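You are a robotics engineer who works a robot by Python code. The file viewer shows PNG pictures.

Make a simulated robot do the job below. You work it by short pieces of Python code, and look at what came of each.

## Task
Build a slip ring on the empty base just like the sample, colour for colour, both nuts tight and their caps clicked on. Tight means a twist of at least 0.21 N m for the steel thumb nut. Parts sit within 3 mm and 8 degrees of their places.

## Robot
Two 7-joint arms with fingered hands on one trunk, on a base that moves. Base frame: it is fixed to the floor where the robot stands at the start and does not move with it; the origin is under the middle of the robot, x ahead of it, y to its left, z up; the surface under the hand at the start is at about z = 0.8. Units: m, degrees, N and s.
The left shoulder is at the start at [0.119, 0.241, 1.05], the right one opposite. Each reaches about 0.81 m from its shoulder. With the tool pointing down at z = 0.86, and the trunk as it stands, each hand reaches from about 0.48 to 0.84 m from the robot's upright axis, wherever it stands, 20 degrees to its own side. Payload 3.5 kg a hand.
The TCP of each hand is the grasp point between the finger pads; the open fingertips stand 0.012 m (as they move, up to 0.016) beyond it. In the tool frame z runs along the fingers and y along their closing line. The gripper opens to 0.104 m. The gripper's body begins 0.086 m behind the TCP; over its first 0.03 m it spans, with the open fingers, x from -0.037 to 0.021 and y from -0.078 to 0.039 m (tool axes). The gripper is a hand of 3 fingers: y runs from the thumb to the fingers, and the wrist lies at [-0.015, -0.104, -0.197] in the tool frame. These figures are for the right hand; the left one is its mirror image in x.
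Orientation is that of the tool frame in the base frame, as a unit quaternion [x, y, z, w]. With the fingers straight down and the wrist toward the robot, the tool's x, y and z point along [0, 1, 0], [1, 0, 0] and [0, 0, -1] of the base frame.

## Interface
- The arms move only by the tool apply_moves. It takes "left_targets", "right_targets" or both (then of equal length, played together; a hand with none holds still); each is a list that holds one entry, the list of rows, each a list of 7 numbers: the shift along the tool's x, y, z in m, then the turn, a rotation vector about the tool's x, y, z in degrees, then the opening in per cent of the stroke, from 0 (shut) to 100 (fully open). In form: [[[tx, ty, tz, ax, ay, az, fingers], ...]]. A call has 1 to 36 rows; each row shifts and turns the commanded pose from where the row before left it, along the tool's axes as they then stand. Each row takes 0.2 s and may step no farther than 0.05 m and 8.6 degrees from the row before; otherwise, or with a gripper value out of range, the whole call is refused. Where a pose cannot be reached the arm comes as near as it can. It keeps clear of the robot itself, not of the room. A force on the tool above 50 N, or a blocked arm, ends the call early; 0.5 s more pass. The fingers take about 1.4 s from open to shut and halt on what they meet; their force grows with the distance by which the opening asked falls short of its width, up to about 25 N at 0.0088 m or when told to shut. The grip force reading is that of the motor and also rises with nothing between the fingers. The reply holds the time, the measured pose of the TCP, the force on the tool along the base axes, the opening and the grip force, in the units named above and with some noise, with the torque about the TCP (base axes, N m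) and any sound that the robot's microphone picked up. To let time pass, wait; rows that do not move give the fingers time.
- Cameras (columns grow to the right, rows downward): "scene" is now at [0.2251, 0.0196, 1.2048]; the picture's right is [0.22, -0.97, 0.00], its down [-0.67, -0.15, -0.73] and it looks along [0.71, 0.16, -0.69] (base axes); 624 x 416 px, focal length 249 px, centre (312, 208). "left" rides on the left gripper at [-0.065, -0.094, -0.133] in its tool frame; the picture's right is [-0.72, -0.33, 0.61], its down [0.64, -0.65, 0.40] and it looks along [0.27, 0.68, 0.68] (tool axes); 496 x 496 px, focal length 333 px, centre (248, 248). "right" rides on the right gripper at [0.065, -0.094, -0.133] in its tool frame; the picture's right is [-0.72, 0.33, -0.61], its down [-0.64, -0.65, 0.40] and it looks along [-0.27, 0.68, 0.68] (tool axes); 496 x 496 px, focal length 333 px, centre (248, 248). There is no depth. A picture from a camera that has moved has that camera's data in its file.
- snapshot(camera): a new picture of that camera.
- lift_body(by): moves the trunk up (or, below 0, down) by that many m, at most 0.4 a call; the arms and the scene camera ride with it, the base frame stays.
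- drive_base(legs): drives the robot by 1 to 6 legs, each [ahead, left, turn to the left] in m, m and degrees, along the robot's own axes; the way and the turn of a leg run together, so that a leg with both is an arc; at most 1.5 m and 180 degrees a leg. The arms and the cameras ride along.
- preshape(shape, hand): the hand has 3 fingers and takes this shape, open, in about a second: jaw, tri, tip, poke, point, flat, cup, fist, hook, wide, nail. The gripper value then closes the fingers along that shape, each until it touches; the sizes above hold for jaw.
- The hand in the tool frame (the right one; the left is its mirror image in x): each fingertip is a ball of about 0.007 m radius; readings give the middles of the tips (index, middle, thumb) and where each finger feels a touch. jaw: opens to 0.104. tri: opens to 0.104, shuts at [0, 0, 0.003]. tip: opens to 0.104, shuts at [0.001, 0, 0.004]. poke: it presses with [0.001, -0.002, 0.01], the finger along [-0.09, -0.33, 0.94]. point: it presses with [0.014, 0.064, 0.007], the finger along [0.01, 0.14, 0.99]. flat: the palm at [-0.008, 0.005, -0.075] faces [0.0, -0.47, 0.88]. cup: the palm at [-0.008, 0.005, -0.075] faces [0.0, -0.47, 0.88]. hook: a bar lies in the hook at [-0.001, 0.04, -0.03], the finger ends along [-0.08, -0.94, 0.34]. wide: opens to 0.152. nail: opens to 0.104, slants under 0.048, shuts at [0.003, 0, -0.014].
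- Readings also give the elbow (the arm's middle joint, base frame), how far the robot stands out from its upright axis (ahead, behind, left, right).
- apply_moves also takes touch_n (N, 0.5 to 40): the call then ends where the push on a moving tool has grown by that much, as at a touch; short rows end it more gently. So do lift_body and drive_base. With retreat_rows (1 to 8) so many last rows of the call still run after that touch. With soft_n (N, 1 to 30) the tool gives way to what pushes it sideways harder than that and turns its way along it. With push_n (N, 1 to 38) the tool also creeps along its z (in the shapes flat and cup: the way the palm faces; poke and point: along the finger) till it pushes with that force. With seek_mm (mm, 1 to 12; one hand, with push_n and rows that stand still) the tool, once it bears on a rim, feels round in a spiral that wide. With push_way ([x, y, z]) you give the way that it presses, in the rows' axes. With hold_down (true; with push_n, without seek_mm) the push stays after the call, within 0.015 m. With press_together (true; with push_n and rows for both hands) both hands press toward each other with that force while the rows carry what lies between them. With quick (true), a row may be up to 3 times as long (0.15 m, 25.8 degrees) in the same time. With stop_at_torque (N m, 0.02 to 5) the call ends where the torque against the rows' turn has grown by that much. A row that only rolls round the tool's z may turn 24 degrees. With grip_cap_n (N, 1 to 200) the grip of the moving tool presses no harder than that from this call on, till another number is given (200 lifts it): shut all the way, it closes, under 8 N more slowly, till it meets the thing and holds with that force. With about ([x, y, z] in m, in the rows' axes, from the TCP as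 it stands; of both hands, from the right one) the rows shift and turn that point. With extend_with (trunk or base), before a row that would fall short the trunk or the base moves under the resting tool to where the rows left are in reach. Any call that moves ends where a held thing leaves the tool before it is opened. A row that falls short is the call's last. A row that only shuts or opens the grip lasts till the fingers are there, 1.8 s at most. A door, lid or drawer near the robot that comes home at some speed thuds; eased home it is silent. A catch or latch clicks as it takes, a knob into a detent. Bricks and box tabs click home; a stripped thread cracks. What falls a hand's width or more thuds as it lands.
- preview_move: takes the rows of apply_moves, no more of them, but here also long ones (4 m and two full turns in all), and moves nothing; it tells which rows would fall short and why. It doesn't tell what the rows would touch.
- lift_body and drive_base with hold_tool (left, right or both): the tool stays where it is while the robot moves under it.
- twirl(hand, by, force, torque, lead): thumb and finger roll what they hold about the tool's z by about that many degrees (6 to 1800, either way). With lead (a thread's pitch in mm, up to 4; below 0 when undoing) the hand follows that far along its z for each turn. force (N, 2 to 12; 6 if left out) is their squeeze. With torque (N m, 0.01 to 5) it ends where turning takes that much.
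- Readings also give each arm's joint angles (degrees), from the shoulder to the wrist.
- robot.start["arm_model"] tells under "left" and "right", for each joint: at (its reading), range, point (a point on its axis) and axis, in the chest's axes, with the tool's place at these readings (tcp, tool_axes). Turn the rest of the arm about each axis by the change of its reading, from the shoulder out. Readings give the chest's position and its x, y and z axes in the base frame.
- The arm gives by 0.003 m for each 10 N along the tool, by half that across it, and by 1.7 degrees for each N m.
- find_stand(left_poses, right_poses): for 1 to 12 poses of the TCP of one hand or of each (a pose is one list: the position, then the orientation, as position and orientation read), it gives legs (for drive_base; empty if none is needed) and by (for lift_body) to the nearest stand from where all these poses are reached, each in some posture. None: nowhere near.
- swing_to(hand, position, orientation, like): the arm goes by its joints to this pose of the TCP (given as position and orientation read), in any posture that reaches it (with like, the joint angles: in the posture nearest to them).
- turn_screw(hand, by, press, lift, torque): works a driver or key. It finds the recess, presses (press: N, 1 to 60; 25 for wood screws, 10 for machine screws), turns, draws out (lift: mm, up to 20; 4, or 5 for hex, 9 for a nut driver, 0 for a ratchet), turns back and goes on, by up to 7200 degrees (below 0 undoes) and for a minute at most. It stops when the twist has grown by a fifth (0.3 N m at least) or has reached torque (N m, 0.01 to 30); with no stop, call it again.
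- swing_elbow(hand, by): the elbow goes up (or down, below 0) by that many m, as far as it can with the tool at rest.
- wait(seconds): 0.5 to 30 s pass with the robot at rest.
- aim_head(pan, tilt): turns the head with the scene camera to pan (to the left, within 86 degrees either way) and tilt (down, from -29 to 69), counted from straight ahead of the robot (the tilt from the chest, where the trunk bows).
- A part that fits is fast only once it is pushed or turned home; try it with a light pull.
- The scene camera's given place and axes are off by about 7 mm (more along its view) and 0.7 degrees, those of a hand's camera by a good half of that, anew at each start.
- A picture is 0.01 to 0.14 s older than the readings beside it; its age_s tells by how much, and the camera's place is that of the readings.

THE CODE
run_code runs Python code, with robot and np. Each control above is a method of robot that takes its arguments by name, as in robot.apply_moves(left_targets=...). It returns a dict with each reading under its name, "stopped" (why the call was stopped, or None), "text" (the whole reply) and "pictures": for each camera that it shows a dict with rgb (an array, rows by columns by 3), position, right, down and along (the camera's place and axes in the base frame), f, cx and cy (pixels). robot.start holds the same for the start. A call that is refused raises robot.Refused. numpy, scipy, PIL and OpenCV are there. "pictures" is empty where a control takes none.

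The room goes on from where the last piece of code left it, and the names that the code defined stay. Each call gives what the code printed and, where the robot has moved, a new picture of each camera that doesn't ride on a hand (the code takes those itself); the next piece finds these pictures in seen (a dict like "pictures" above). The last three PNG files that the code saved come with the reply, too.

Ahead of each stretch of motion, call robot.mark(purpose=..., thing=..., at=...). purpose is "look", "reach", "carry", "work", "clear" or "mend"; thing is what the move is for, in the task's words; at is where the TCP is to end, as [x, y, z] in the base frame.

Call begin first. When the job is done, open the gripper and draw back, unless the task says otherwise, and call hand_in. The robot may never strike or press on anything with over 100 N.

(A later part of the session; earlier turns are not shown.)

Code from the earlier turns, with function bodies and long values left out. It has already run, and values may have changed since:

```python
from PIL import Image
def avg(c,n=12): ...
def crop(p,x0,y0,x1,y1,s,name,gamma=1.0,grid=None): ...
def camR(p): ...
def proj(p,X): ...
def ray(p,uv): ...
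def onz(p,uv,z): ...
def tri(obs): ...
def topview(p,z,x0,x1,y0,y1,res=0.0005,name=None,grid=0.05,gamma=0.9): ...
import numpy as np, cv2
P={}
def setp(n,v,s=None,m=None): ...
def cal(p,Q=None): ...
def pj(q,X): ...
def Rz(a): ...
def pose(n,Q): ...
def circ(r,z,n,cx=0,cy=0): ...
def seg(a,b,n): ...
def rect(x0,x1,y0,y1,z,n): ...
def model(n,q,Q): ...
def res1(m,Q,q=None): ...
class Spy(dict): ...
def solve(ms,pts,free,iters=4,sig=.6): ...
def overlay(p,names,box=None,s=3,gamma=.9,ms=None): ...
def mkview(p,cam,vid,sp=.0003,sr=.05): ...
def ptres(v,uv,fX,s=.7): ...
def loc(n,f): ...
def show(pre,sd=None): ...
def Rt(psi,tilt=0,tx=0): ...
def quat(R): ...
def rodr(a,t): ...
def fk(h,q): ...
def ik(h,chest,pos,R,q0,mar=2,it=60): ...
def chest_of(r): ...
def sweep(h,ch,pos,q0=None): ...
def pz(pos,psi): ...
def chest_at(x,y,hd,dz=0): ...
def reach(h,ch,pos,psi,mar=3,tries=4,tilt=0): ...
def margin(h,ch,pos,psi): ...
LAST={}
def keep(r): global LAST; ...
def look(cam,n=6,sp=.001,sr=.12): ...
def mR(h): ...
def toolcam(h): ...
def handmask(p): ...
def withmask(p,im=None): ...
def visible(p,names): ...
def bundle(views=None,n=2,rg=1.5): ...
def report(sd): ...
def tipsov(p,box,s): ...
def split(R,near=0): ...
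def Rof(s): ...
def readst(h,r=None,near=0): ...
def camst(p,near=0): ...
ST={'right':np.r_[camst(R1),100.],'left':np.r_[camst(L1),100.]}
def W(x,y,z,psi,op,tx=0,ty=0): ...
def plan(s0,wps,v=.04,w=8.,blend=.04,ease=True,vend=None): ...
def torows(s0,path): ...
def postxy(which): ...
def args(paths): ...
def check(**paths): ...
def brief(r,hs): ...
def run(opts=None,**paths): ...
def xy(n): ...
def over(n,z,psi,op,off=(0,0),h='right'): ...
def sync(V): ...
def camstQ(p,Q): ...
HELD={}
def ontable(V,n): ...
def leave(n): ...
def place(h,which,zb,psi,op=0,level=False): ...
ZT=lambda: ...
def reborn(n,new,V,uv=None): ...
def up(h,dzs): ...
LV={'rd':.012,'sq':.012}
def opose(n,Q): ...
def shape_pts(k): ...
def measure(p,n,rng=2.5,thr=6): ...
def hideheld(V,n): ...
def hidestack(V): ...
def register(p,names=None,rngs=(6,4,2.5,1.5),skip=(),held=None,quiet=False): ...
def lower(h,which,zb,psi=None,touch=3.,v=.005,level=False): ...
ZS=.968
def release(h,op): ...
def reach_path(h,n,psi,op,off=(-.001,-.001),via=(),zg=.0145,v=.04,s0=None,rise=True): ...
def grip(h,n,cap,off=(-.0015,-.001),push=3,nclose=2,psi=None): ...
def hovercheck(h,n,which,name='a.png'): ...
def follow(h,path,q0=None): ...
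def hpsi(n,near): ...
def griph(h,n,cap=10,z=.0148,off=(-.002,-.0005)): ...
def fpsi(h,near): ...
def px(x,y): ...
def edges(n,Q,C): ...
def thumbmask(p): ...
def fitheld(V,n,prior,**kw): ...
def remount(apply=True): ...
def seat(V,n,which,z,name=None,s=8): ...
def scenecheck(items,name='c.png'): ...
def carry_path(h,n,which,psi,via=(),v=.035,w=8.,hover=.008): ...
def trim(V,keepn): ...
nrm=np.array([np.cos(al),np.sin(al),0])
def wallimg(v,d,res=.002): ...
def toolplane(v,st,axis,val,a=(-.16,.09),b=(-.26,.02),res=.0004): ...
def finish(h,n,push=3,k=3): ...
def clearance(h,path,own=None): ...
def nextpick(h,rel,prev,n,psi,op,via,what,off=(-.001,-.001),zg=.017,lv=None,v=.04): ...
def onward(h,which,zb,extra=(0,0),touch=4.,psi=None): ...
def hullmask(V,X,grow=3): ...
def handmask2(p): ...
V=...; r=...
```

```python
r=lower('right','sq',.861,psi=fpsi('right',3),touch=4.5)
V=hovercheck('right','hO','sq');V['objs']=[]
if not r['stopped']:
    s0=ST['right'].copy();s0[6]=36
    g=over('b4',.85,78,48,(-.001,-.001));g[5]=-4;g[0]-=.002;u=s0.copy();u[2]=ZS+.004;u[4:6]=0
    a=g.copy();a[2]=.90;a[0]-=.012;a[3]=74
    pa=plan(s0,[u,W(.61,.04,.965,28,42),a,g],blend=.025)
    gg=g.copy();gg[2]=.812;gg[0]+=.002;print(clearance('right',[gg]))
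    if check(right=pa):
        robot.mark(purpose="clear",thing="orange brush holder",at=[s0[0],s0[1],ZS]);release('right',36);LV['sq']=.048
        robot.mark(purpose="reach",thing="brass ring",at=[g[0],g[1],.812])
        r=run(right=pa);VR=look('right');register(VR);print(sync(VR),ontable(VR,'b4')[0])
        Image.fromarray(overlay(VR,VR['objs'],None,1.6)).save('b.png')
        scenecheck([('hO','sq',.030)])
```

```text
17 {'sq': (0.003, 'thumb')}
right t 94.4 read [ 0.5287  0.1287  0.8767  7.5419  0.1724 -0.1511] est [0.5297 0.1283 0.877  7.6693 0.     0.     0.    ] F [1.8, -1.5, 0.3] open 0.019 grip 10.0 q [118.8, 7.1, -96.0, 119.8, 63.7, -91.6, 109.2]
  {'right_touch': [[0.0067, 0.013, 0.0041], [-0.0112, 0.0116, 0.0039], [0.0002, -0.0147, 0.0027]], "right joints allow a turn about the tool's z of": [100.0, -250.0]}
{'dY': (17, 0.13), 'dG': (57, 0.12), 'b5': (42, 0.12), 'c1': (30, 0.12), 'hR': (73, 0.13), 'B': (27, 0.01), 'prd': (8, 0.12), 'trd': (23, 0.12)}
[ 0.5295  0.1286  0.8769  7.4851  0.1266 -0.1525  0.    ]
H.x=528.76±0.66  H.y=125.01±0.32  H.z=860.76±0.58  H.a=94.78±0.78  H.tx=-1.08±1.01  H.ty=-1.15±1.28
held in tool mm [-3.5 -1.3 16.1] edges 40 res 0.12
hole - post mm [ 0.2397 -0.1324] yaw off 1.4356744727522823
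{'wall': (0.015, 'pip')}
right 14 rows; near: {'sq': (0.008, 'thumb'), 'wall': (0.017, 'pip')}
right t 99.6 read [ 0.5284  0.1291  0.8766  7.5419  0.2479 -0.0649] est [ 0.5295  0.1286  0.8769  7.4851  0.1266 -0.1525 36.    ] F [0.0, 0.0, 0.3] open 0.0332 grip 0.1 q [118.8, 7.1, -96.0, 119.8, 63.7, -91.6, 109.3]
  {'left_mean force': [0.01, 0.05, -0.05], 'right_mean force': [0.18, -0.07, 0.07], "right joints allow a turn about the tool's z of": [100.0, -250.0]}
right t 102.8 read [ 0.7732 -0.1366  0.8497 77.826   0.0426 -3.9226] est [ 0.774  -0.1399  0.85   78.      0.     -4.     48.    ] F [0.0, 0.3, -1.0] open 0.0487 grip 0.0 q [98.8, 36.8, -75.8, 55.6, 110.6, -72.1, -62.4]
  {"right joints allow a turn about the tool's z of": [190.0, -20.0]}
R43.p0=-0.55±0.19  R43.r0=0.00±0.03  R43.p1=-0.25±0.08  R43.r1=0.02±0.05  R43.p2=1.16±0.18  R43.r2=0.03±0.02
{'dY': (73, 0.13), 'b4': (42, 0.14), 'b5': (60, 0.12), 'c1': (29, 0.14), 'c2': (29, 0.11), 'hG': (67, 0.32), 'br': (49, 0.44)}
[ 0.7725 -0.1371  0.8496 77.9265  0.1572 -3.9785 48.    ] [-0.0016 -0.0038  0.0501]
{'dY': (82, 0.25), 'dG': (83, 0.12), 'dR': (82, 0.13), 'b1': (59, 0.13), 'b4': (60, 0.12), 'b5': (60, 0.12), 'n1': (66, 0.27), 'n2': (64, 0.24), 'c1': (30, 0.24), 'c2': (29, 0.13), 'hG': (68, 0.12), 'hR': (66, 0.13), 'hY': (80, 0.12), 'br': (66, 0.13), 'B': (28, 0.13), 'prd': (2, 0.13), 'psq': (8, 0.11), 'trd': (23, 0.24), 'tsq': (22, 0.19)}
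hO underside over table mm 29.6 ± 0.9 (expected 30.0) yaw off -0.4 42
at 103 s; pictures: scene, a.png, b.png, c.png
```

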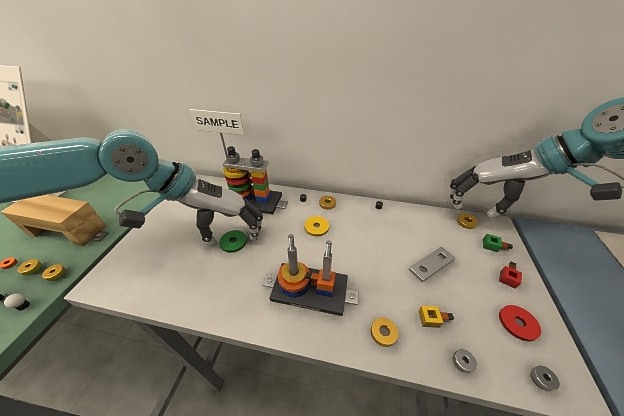

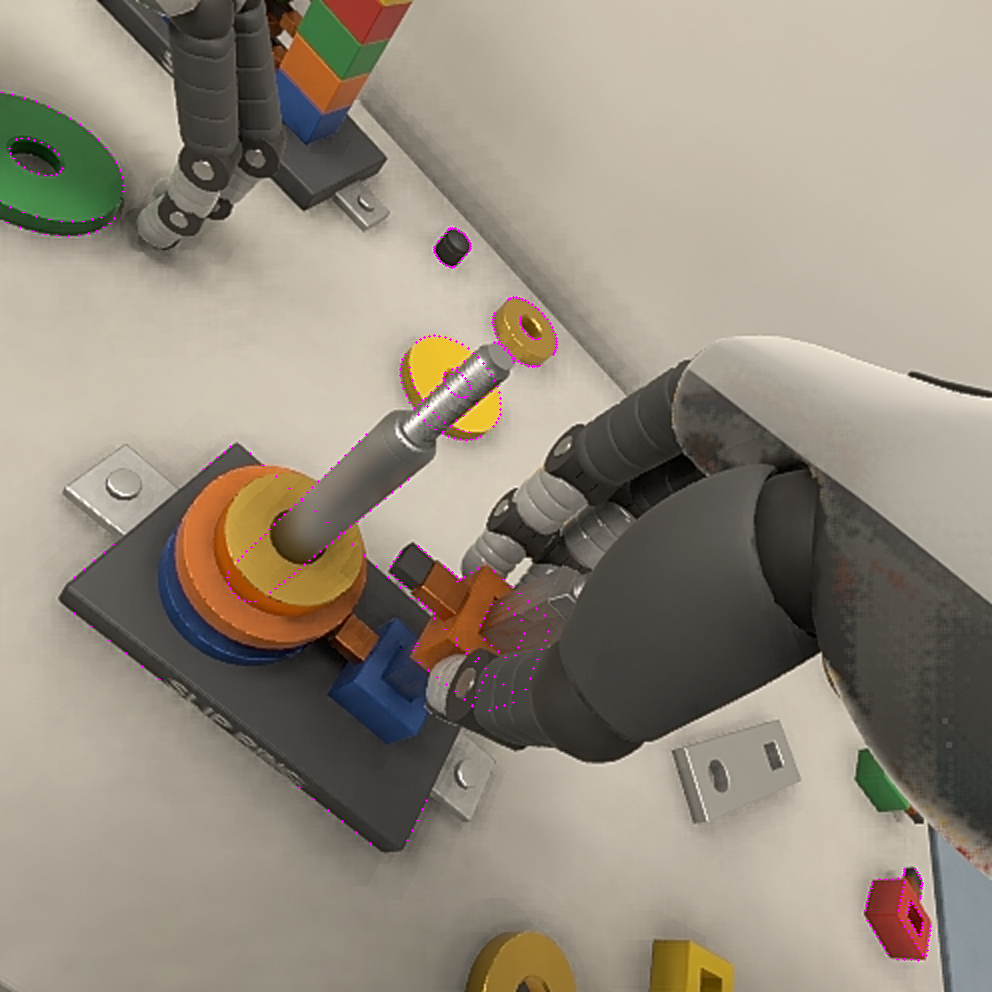

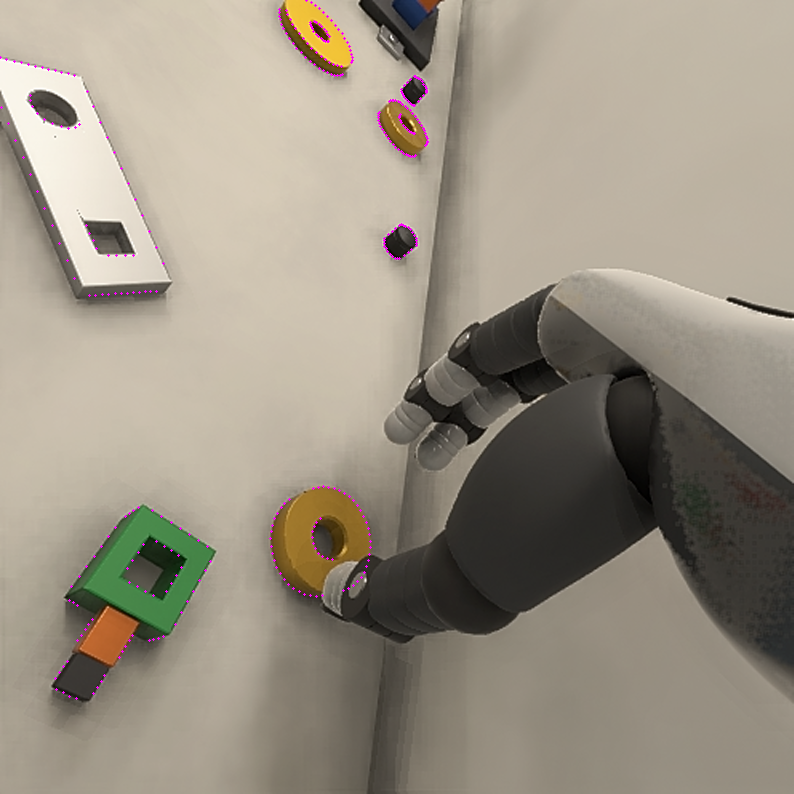

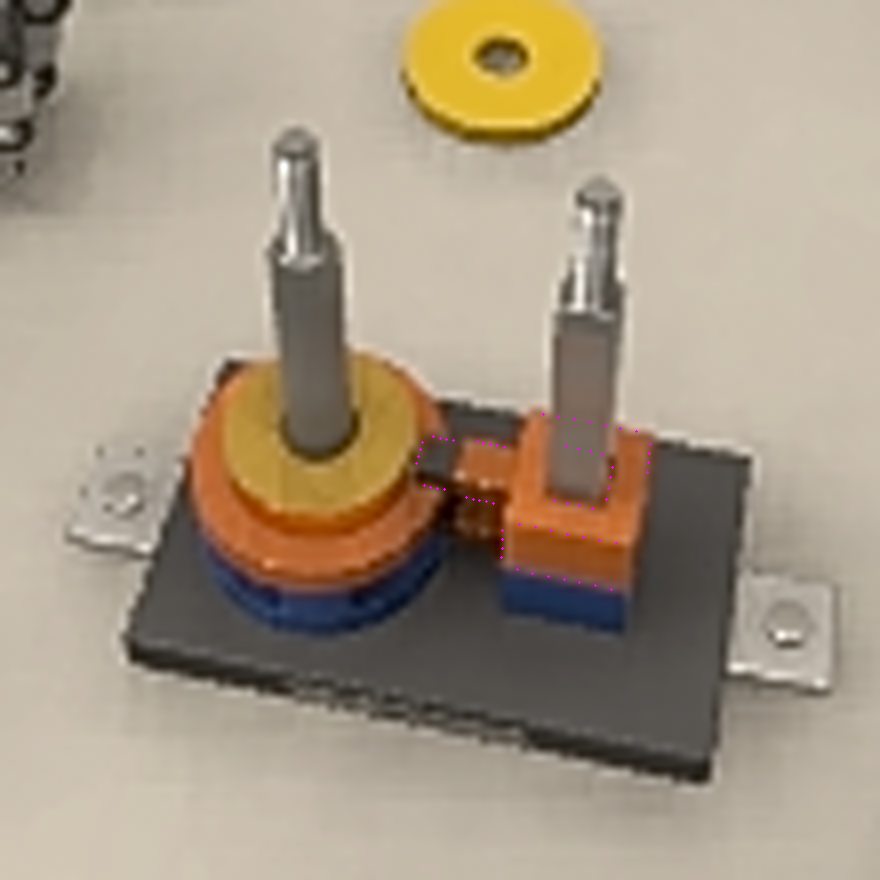

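```python
VL=look('left');register(VL,quiet=True);print(sync(VL),ontable(VL,'dG')[0]);VL['objs']=[]
r,V=grip('left','dG',5,off=(-.001,-.001),push=4,nclose=5)
if r['left_gripper_force']<3.5: r,V=finish('left','dG',4,2)
Image.fromarray(overlay(V,['H'],(150,200,350,420),4)).save('b.png')
if r['left_gripper_force']>3.5:
    pa,tgt=carry_path('left','dG','rd',-30,v=.028)
    if check(left=pa):
        leave('dG');robot.mark(purpose="carry",thing="green disc onto the round post",at=[tgt[0],tgt[1],.875])
        r=run(left=pa);V=hovercheck('left','dG','rd')
```

```text
{'dY': (70, 0.13), 'dG': (58, 0.25), 'b4': (58, 0.13), 'c2': (30, 0.13), 'B': (23, 0.13)}
[  0.5868   0.3309   0.8159 -59.9986   0.1616   0.0328  63.    ] [ 0.0011 -0.0019  0.0161]
left t 105.6 read [  0.5876   0.3318   0.8119 -59.8715   0.0595  -0.2212] est [  0.5876   0.3318   0.8119 -59.8715   0.0595  -0.2212   0.    ] F [-0.8, 1.4, 4.5] open 0.046 grip 5.0 q [105.5, 68.1, -97.7, 111.3, 102.3, -47.9, -26.1]
  {'left_mean force': [0.16, -0.16, 2.54], 'left_touch': [[-0.0071, 0.0271, 0.0077], [0.0068, 0.0245, 0.0084], [-0.0017, -0.0275, 0.0044]], 'right_mean force': [-0.14, -0.1, -0.11], "left joints allow a turn about the tool's z of": [160.0, -170.0]}
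{'dY': (70, 0.14), 'b4': (58, 0.12), 'c2': (30, 0.19), 'B': (23, 0.12)}
H.x=586.63±0.20  H.y=333.24±0.18  H.z=799.69±0.28  H.a=-0.00  H.tx=-0.03±0.46  H.ty=-0.03±0.42
held in tool mm [ 0.7 -1.4 12. ] edges 47 res 0.26
left 15 rows; near: {'rd': (0.011, 'thumb')}
left t 109.1 read [  0.53     0.178    0.9556 -30.155    0.0421   0.1564] est [  0.5263   0.1778   0.9577 -30.       0.       0.       0.    ] F [-0.3, 0.4, -0.7] open 0.0456 grip 5.4 q [128.9, 45.7, -91.3, 133.9, 80.6, -69.8, 60.9]
  {'left_touch': [[-0.005, 0.0242, 0.0042], [0.0079, 0.0228, 0.004], [-0.0009, -0.0287, 0.0043]], "left joints allow a turn about the tool's z of": [210.0, -160.0]}
{'dR': (42, 0.12), 'b4': (60, 0.12), 'c2': (30, 0.13), 'hG': (76, 0.12), 'hR': (75, 0.12), 'hY': (65, 0.13), 'br': (45, 1.0), 'B': (31, 0.13), 'psq': (7, 0.12), 'tsq': (24, 0.01)}
[  0.5277   0.1774   0.9559 -30.197    0.1391   0.2172   0.    ]
H.x=527.16±0.49  H.y=179.00±0.17  H.z=943.59±0.58  H.a=29.73  H.tx=0.69±1.11  H.ty=0.42±0.83
held in tool mm [ 1.1 -1.3 12.3] edges 46 res 0.23
hole - post mm [ 1.7912 -0.1102] yaw off -63.60709967096706
at 109 s; pictures: scene, b.png, a.png
```

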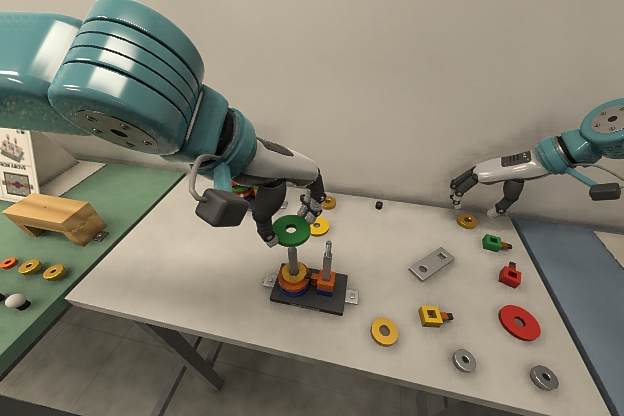

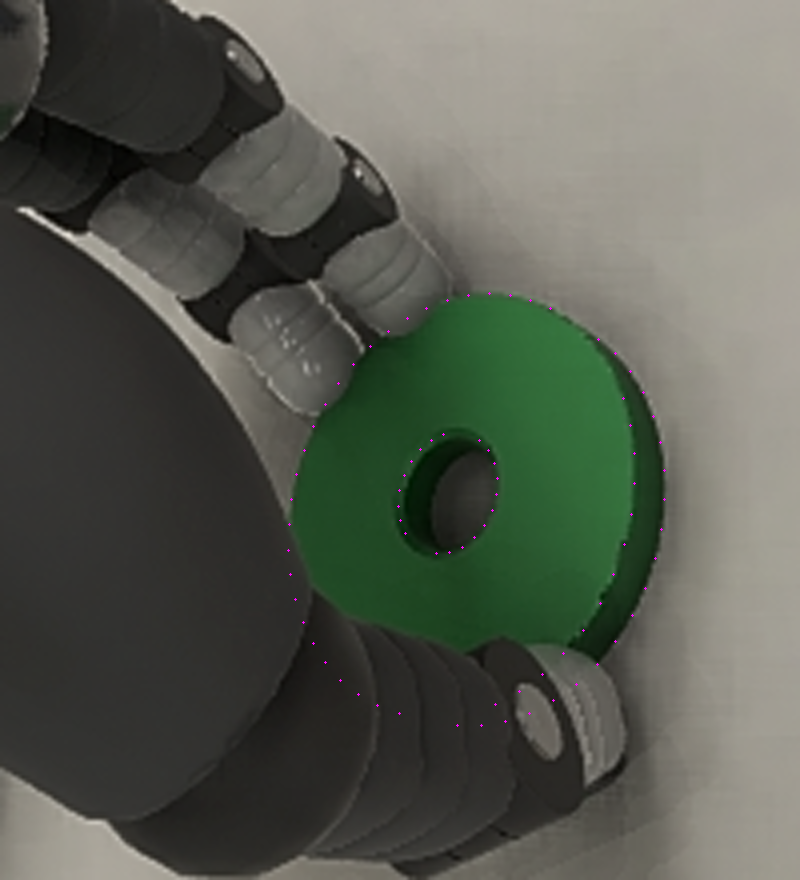

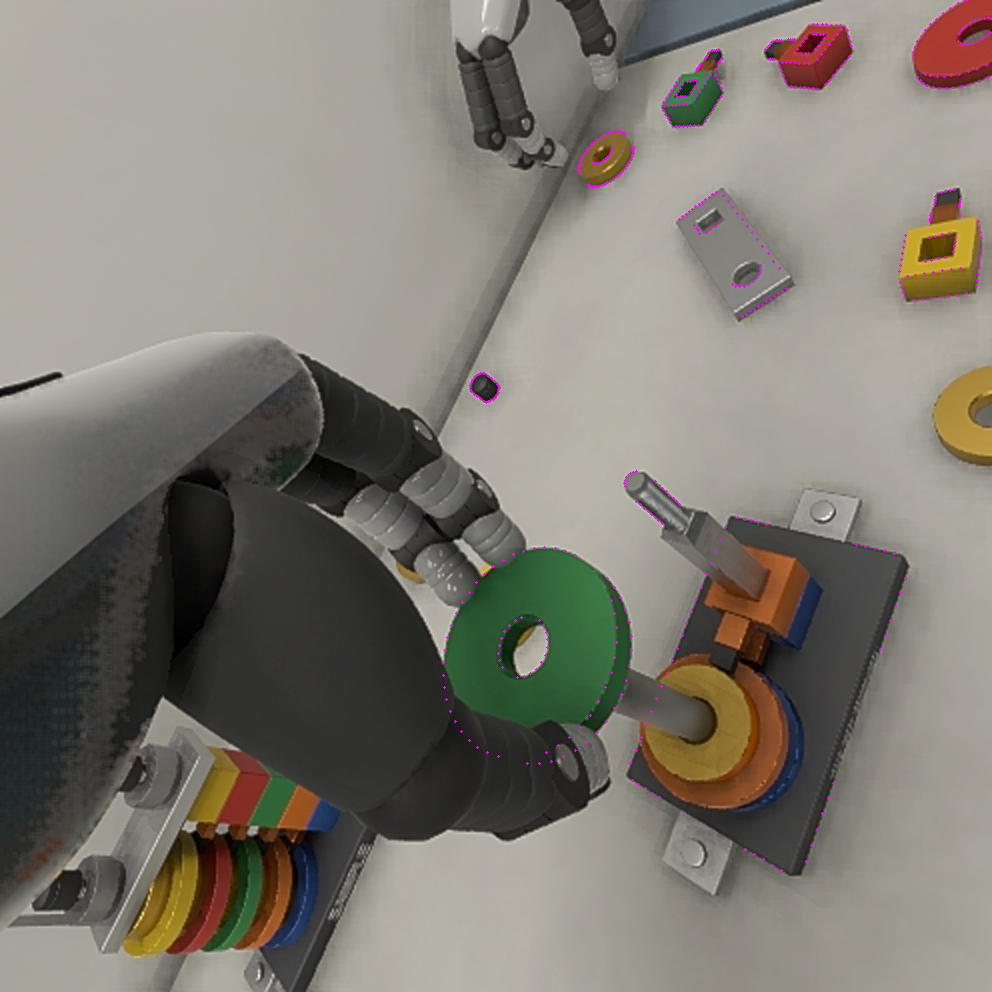

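```python
r=lower('left','rd',.861,touch=4)
V=hovercheck('left','dG','rd');V['objs']=[]
if not r['stopped']:
    s0=ST['left'].copy();s0[6]=60;u=s0.copy();u[2]=ZS+.004;u[4:6]=0
    paL=plan(s0,[u,W(.60,.315,.955,-62,63)],blend=.022)
    VR=look('right');register(VR,quiet=True);print(sync(VR))
    g=over('b4',P['zt']+.0155,78,48,(-.001,-.001));g[5]=-4;g[0]-=.0008;a=g.copy();a[2]=.835
    paR=plan(ST['right'],[a,g],v=.012,blend=.005)
    if check(left=paL,right=paR):
        robot.mark(purpose="clear",thing="green disc",at=[s0[0],s0[1],ZS]);release('left',60);LV['rd']=.056
        robot.mark(purpose="reach",thing="brass ring (right hand; the left draws back)",at=list(g[:3]))
        r=run(left=paL,right=paR)
        VR=look('right');register(VR);print(sync(VR),ontable(VR,'b4')[0])
        Image.fromarray(overlay(VR,VR['objs'],None,1.6)).save('b.png')
        scenecheck([('dG','rd',.048)])
```

```text
17 {'rd': (0.004, 'thumb'), 'sq': (0.018, 'pip')}
left t 112.9 read [  0.526    0.177    0.8742 -30.155   -0.0571   0.0993] est [  0.5259   0.1775   0.8733 -30.197    0.       0.       0.    ] F [3.2, 0.5, 1.5] open 0.0461 grip 5.6 q [120.8, 45.7, -100.1, 139.0, 62.6, -65.9, 68.8]
  {'left_touch': [[-0.0061, 0.0233, 0.004], [0.01, 0.0245, 0.0037], [-0.0007, -0.0278, 0.0036]], "left joints allow a turn about the tool's z of": [230.0, -150.0]}
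{'b1': (37, 0.23), 'b4': (60, 0.13), 'c2': (19, 0.17), 'hY': (63, 0.17), 'br': (52, 0.76), 'B': (22, 0.12), 'psq': (15, 0.01), 'tsq': (24, 0.1)}
[  0.5248   0.1775   0.8743 -30.1065  -0.0102   0.0261   0.    ]
H.x=524.48±0.60  H.y=179.14±0.18  H.z=861.97±0.61  H.a=29.83  H.tx=0.87±1.29  H.ty=0.66±1.64
held in tool mm [ 1.3 -1.1 12.4] edges 39 res 0.24
hole - post mm [-0.8865  0.0275] yaw off -63.515917568896526
{'dY': (73, 0.1), 'b4': (42, 0.14), 'b5': (60, 0.12), 'c1': (29, 0.16), 'c2': (29, 0.13), 'hG': (67, 0.36), 'br': (49, 0.45)}
[ 0.7729 -0.1372  0.8497 77.83    0.0395 -4.0321 48.    ]
left 8 rows; near: {'rd': (0.023, 'thumb'), 'sq': (0.019, 'pip')}
right 5 rows; near: {'wall': (0.016, 'pip')}
left t 114.1 read [  0.5248   0.1762   0.8728 -30.2544  -0.0571   0.0994] est [  0.5248   0.1775   0.8743 -30.1065  -0.0102   0.0261  60.    ] F [0.3, 0.2, -0.1] open 0.0609 grip 0.0 q [120.8, 45.7, -100.1, 139.1, 62.6, -65.9, 68.8]
  {'left_mean force': [1.17, 0.24, 0.61], 'right_mean force': [0.13, -0.05, -0.1], "left joints allow a turn about the tool's z of": [230.0, -150.0]}
left t 116.2 read [  0.6005   0.3151   0.9538 -61.8719  -0.3892   0.1388] est [  0.6     0.315   0.955 -62.      0.      0.     63.   ] F [0.2, 0.0, 0.1] open 0.0641 grip 0.2 q [118.3, 62.5, -87.2, 105.6, 112.7, -66.8, -21.6]
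right t 116.2 read [ 0.7749 -0.1412  0.8152 78.2821  0.0583 -3.9241] est [ 0.7752 -0.1399  0.8152 78.      0.     -4.     48.    ] F [0.0, -0.7, -0.3] open 0.0487 grip 0.0 q [95.1, 35.7, -75.2, 53.0, 110.1, -70.1, -66.3]
  {"left joints allow a turn about the tool's z of": [150.0, -200.0], "right joints allow a turn about the tool's z of": [180.0, -20.0]}
R50.p0=-0.14±0.15  R50.r0=0.08±0.03  R50.p1=0.54±0.07  R50.r1=0.09±0.05  R50.p2=0.21±0.18  R50.r2=0.04±0.02
{'b4': (35, 0.17), 'b5': (60, 0.12), 'c1': (29, 0.17), 'c2': (29, 0.13), 'hG': (70, 0.3), 'br': (43, 0.65)}
[ 0.7749 -0.1396  0.815  78.3267  0.0785 -3.9349 48.    ] [-0.0011 -0.0013  0.0153]
{'dY': (82, 0.14), 'dR': (82, 0.12), 'b1': (59, 0.14), 'b4': (59, 0.12), 'b5': (60, 0.12), 'n1': (66, 0.28), 'n2': (64, 0.15), 'c1': (30, 0.23), 'c2': (29, 0.13), 'hG': (68, 0.12), 'hR': (66, 0.13), 'hY': (80, 0.11), 'br': (66, 0.19), 'B': (28, 0.12), 'psq': (8, 0.22), 'trd': (24, 0.21), 'tsq': (24, 0.19)}
dG underside over table mm 47.6 ± 0.7 (expected 48.0) yaw off -0.0 62
at 116 s; pictures: scene, a.png, b.png, c.png
```

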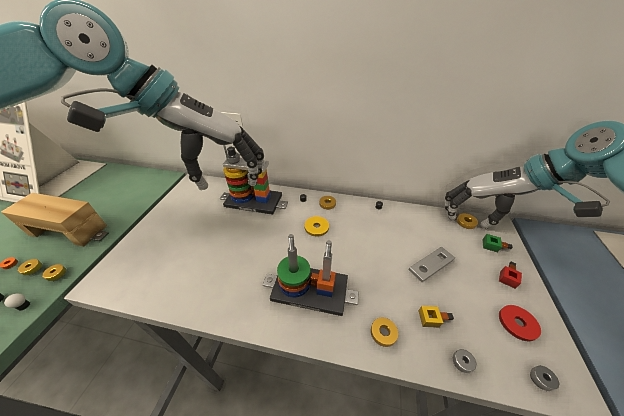

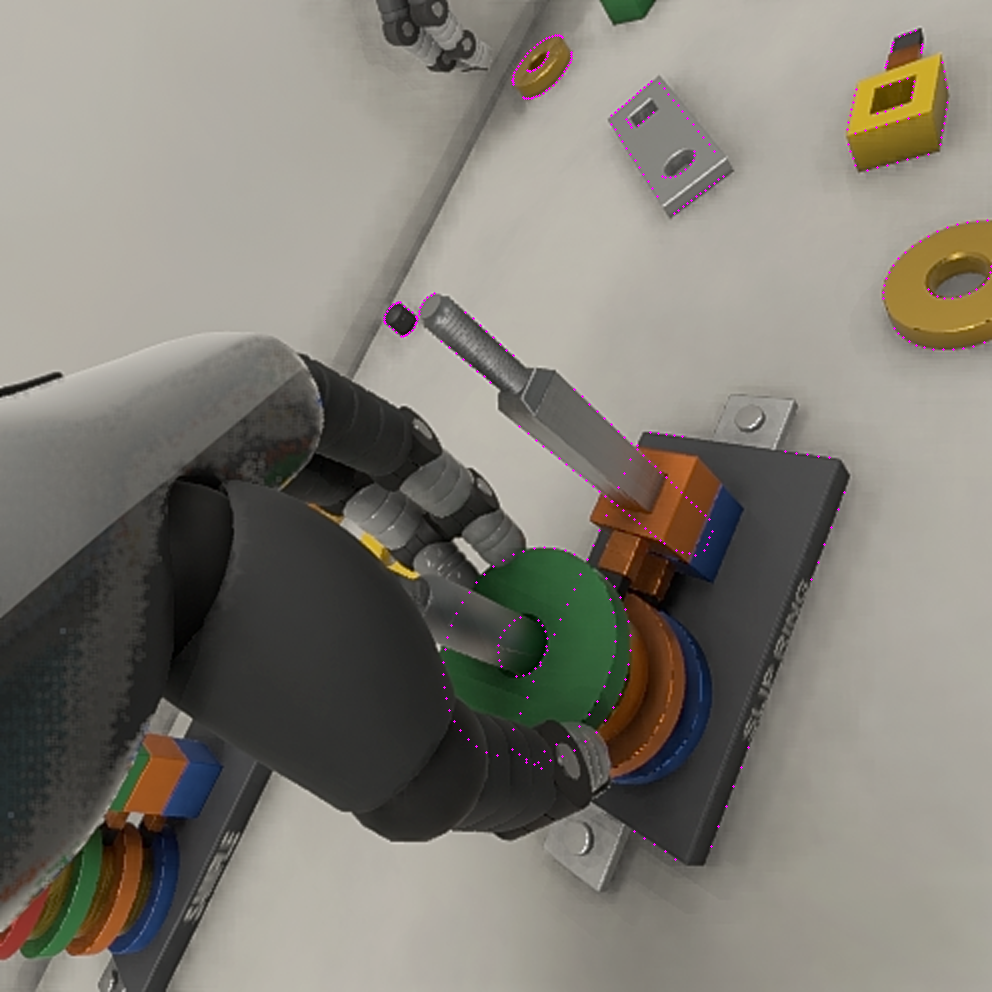

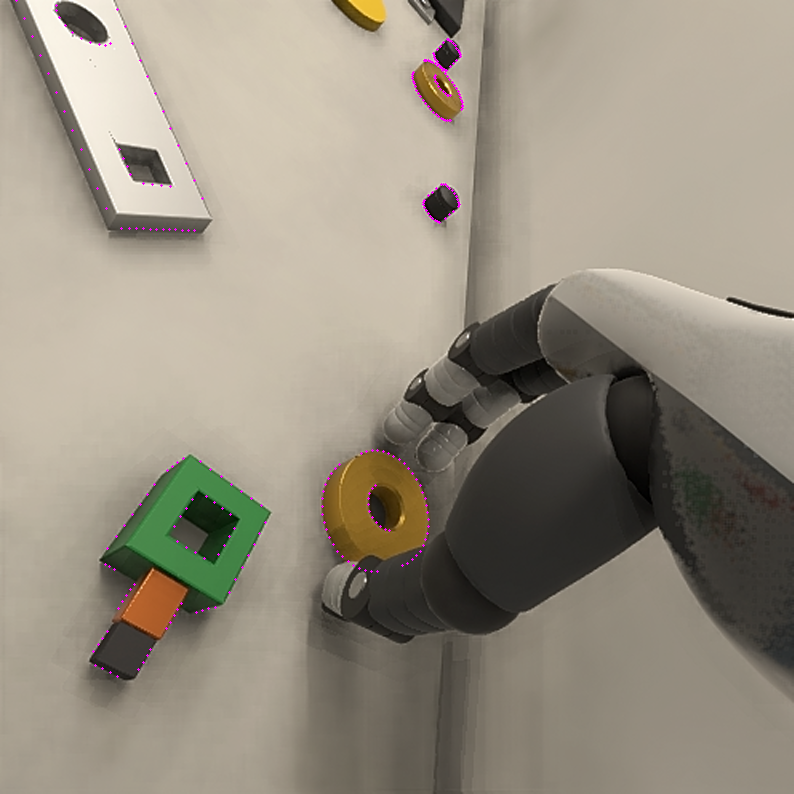

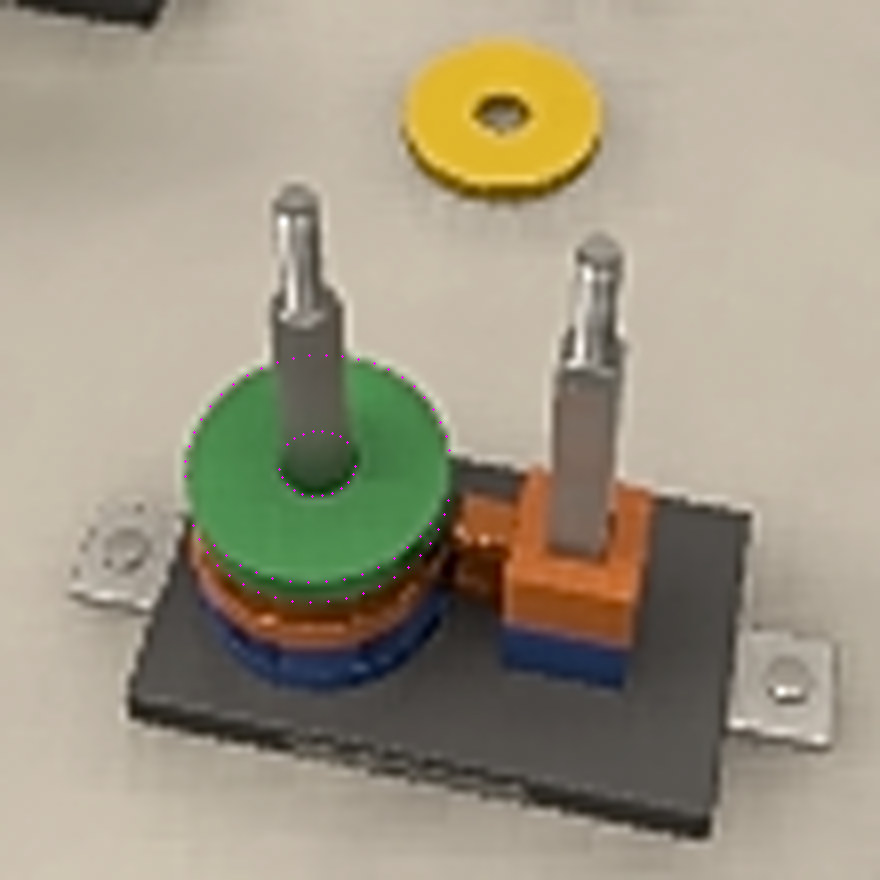

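```python
def grip(h,n,cap,off=(-.0015,-.001),push=3,nclose=4,tilt=(0,0)):
    s=ST[h];g=over(n,s[2],s[3],s[6],off,h);g[4:6]=tilt;g[0]+=np.radians(tilt[1])*.01;g[1]-=np.radians(tilt[0])*.01;c=g.copy();c[6]=0
    r=run(dict(push_n=push,grip_cap_n=cap),**{h:np.array([g,g,g]+[c]*nclose)})
    if r[h+'_gripper_force']<.65*cap: r=run(dict(push_n=push),**{h:np.array([ST[h]]*2)})
    V=look(h);register(V,skip=(n,),quiet=True);sync(V)
    HELD[h]=fitheld(V,n,ontable(V,n),sp=(.003,.003,.0003),st=.5,sa=8)
    Image.fromarray(overlay(V,['H'],(150,200,350,420),4)).save('b.png')
    return r,V
r,V=grip('right','b4',8,off=(-.001,-.001),tilt=(0,-4))
if r['right_gripper_force']>5:
    l=up('right',[.003,.007,.012]);tgt=place('right','rd',ZT()+.008,25,level=True);t1=tgt.copy();t1[2]+=.013
    u=l[-1].copy();u[2]=.862;u[0]-=.006
    m=t1.copy();m[:2]=.59,.09;m[3]=38
    pa=np.vstack([l,plan(l[-1],[u,m,t1,tgt],v=.035,blend=.035)]);print(np.round(pa,3))
    if check(right=pa):
        leave('b4');robot.mark(purpose="carry",thing="brass ring onto the round post",at=[tgt[0],tgt[1],.873])
        r=run(right=pa);V=hovercheck('right','b4','rd')
```

```text
right t 118.8 read [ 0.7753 -0.1401  0.8117 78.2821  0.0466 -4.038 ] est [ 0.7753 -0.1401  0.8117 78.2821  0.0466 -4.038   0.    ] F [-1.2, -0.2, 3.6] open 0.0321 grip 8.1 q [94.8, 35.4, -75.0, 52.3, 110.1, -70.2, -66.8]
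  {'left_mean force': [0.07, 0.01, 0.08], 'right_mean force': [-0.31, -0.31, 2.42], 'right_touch': [[0.0043, 0.0191, 0.0063], [-0.0085, 0.0165, 0.0042], [0.0002, -0.0215, 0.0032]], "right joints allow a turn about the tool's z of": [180.0, -20.0]}
{'b5': (60, 0.17), 'c1': (29, 0.32), 'c2': (29, 0.2), 'hG': (70, 0.19), 'br': (45, 0.73)}
H.x=776.56±0.22  H.y=-142.43±0.28  H.z=799.72±0.29  H.a=0.00  H.tx=0.01±0.49  H.ty=0.00±0.48
held in tool mm [-0.7 -2.5 12.5] edges 19 res 0.01
[[ 0.776 -0.14   0.815 78.372  0.16  -3.87   0.   ]
 [ 0.776 -0.14   0.822 78.372  0.16  -3.87   0.   ]
 [ 0.776 -0.14   0.834 78.372  0.16  -3.87   0.   ]
 [ 0.772 -0.14   0.851 78.329  0.157 -3.869  0.   ]
 [ 0.754 -0.12   0.871 74.927 -0.111 -3.747  0.   ]
 [ 0.735 -0.095  0.883 70.545 -0.456 -3.591  0.   ]
 [ 0.715 -0.07   0.895 66.146 -0.803 -3.433  0.   ]
 [ 0.696 -0.045  0.907 61.747 -1.149 -3.276  0.   ]
 [ 0.676 -0.02   0.919 57.348 -1.496 -3.119  0.   ]
 [ 0.656  0.005  0.931 52.949 -1.843 -2.962  0.   ]
 [ 0.637  0.03   0.943 48.55  -2.189 -2.805  0.   ]
 [ 0.617  0.055  0.955 44.151 -2.536 -2.648  0.   ]
 [ 0.598  0.08   0.965 39.772 -2.849 -2.506  0.   ]
 [ 0.578  0.107  0.971 35.549 -3.006 -2.435  0.   ]
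 [ 0.559  0.135  0.971 31.552 -3.02  -2.428  0.   ]
 [ 0.539  0.163  0.971 27.583 -3.02  -2.428  0.   ]
 [ 0.527  0.181  0.966 25.096 -3.02  -2.428  0.   ]
 [ 0.527  0.181  0.958 25.    -3.02  -2.428  0.   ]]
right 18 rows; near: {'wall': (0.017, 'pip'), 'sq': (0.02, 'thumb'), 'rd': (0.011, 'thumb')}
right t 122.9 read [ 0.5275  0.1829  0.9562 25.1016 -3.1561 -2.613 ] est [ 0.5268  0.1814  0.9581 25.     -3.0204 -2.4279  0.    ] F [-0.2, -0.6, -0.6] open 0.0319 grip 7.5 q [123.6, 1.8, -85.6, 109.1, 70.2, -89.3, 84.7]
  {'right_touch': [[0.0039, 0.0179, 0.0042], [-0.01, 0.017, 0.0036], [-0.0001, -0.0193, 0.0032]], "right joints allow a turn about the tool's z of": [70.0, -160.0]}
{'dY': (11, 0.12), 'c1': (29, 0.13), 'B': (19, 0.12), 'psq': (11, 0.13), 'tsq': (24, 0.12)}
[ 0.5272  0.1825  0.9559 25.1697 -3.2233 -2.6203  0.    ]
H.x=526.02±0.81  H.y=180.43±0.30  H.z=943.45±0.66  H.a=-53.20  H.tx=0.83±1.69  H.ty=-0.65±2.54
held in tool mm [-0.5 -2.2 12.5] edges 18 res 0.1
hole - post mm [0.6522 1.3202] yaw off -146.5440889947539
at 123 s; pictures: scene, b.png, a.png
```

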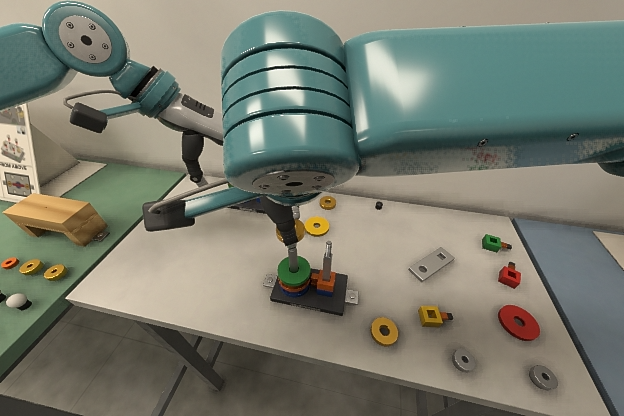

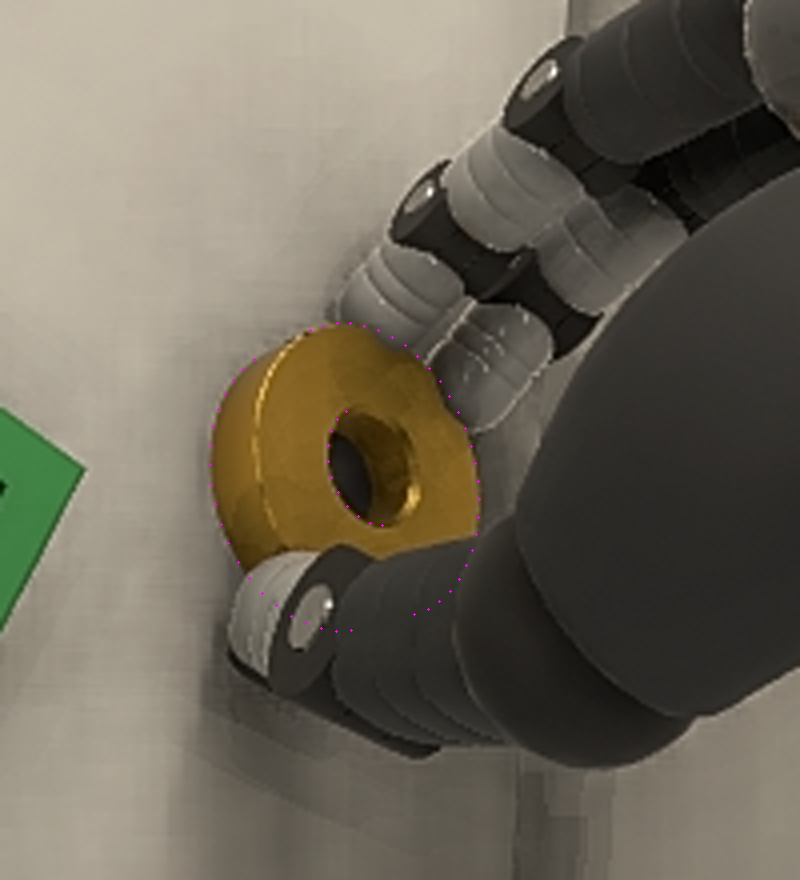

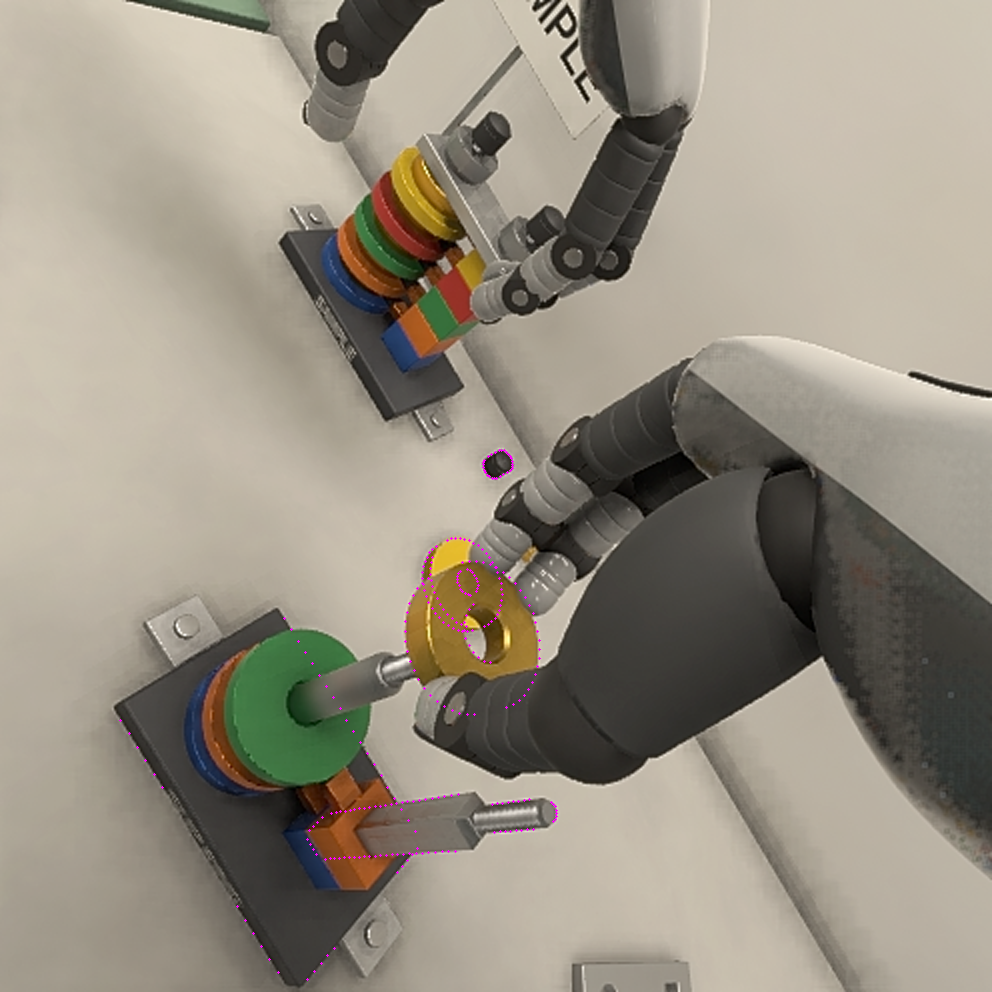

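```python
r=lower('right','rd',.861,touch=4.5,level=True)
V=hovercheck('right','b4','rd');V['objs']=[]
if not r['stopped']:
    s0=ST['right'].copy();s0[6]=48
    pa,g=reach_path('right','hG',hpsi('hG',0),39,off=(-.002,-.0005),via=[W(.61,.05,.965,12,42)],s0=s0,zg=.018)
    q=np.array(LAST['right_joint angles']);CH=chest_of(LAST)
    pb=plan(g,[W(g[0],g[1],.87,0,0),W(.56,.02,.975,140,0),W(*postxy('sq'),.975,183.4,0),W(*postxy('sq'),.872,183.4,0)])
    print(follow('right',np.vstack([pa,pb])),len(pb))
    full=np.vstack([pa[[2,5,9,-1]],pb[1::2],pb[-1:]]);print(robot.preview_move(right_targets=[torows(s0,full)])['text'])
```

```text
17 {'rd': (0.003, 'thumb')}
right t 126.7 read [ 0.5279  0.1823  0.8755 24.7499 -4.134  -1.5705] est [ 0.5267  0.1814  0.8735 25.1697 -4.0556 -1.9679  0.    ] F [-2.8, -0.2, -0.4] open 0.0324 grip 8.5 q [116.8, 0.6, -94.6, 111.3, 61.5, -85.6, 90.5]
  {'right_touch': [[0.0034, 0.0182, 0.0038], [-0.008, 0.0174, 0.0028], [0.0004, -0.021, 0.0035]], "right joints allow a turn about the tool's z of": [70.0, -160.0]}
{'c1': (12, 0.12), 'B': (16, 0.11), 'psq': (9, 0.13)}
[ 0.5272  0.1816  0.875  24.7626 -3.9793 -1.7042  0.    ]
H.x=525.18±0.78  H.y=179.23±0.28  H.z=862.59±0.65  H.a=-53.65  H.tx=-0.19±1.59  H.ty=0.36±2.46
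held in tool mm [-0.4 -2.8 12.4] edges 20 res 0.06
hole - post mm [-0.1816  0.1205] yaw off -146.99537650544372
(np.float64(0.0002), array([ 104.,   -4.,  -84.,   65.,  121., -107., -105.])) 29
every row is in reach
right fingertips at the last pose, as now bent (base frame): [[0.507, 0.117, 0.867], [0.506, 0.134, 0.868], [0.555, 0.126, 0.868]]
at 127 s; pictures: scene, a.png
```

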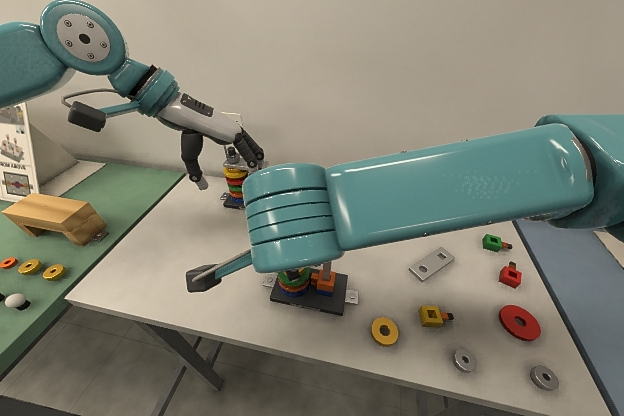

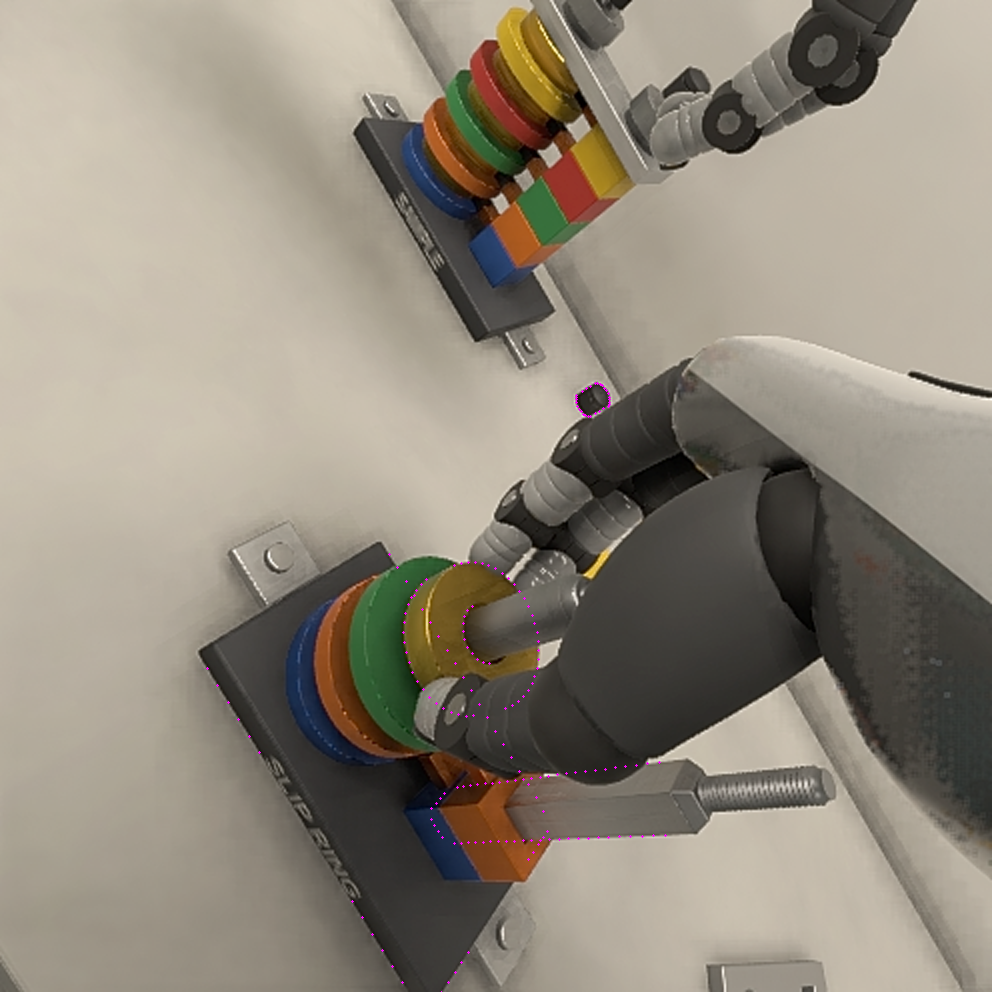

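```python
V=nextpick('right',48,'brass ring','hG',hpsi('hG',0),39,[W(.61,.05,.965,12,42)],'green brush holder',off=(-.002,-.0005),zg=.018,lv=('rd',.066))
V['mask']=handmask2(V);register(V);print(sync(V),ontable(V,'hG')[0])
scenecheck([('b4','rd',.056)])
```

```text
right 16 rows; near: {'rd': (0.014, 'thumb'), 'sq': (0.019, 'thumb')}
right t 127.8 read [ 0.5282  0.1827  0.8738 24.6881 -4.0418 -1.6315] est [ 0.5272  0.1816  0.875  24.7626 -3.9793 -1.7042 48.    ] F [-0.1, 0.1, 0.1] open 0.0475 grip 0.1 q [116.7, 0.5, -94.8, 111.2, 61.3, -85.6, 90.5]
  {'left_mean force': [0.1, 0.01, -0.02], 'right_mean force': [-0.86, 0.14, -0.21], "right joints allow a turn about the tool's z of": [70.0, -160.0]}
right t 131.4 read [ 0.7203 -0.1765  0.816  -8.3501 -0.0236 -0.3231] est [ 0.7198 -0.1749  0.8177 -8.5173  0.      0.     39.    ] F [0.0, 0.0, -1.1] open 0.0411 grip 0.1 q [104.4, 53.7, -95.6, 105.2, 52.0, -68.7, 71.6]
  {"right joints allow a turn about the tool's z of": [130.0, -130.0]}
R55.p0=0.68±0.33  R55.r0=0.04±0.11  R55.p1=0.58±0.35  R55.r1=-0.05±0.10  R55.p2=-0.68±0.33  R55.r2=-0.02±0.09
{'hG': (33, 0.12), 'hR': (41, 0.13)}
[ 0.7203 -0.177   0.8167 -8.3002 -0.0646 -0.3436 39.    ] [-0.0001 -0.0014  0.017 ]
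R55.p0=0.71±0.33  R55.r0=0.03±0.11  R55.p1=0.58±0.35  R55.r1=-0.04±0.10  R55.p2=-0.71±0.32  R55.r2=-0.01±0.08
{'hG': (42, 0.12), 'hR': (41, 0.12)}
[ 0.7203 -0.1769  0.8167 -8.2853 -0.0721 -0.3266 39.    ] [-0.0001 -0.0014  0.0169]
{'dY': (82, 0.23), 'dR': (82, 0.13), 'b1': (59, 0.12), 'b5': (60, 0.12), 'n1': (66, 0.26), 'n2': (65, 0.25), 'c1': (30, 0.14), 'c2': (29, 0.13), 'hG': (58, 0.13), 'hR': (66, 0.13), 'hY': (80, 0.11), 'br': (66, 0.14), 'B': (28, 0.15), 'psq': (8, 0.09), 'trd': (24, 0.14), 'tsq': (24, 0.21)}
b4 underside over table mm 56.7 ± 0.7 (expected 56.0) yaw off -0.0 46
at 131 s; pictures: scene, b.png, c.png
```

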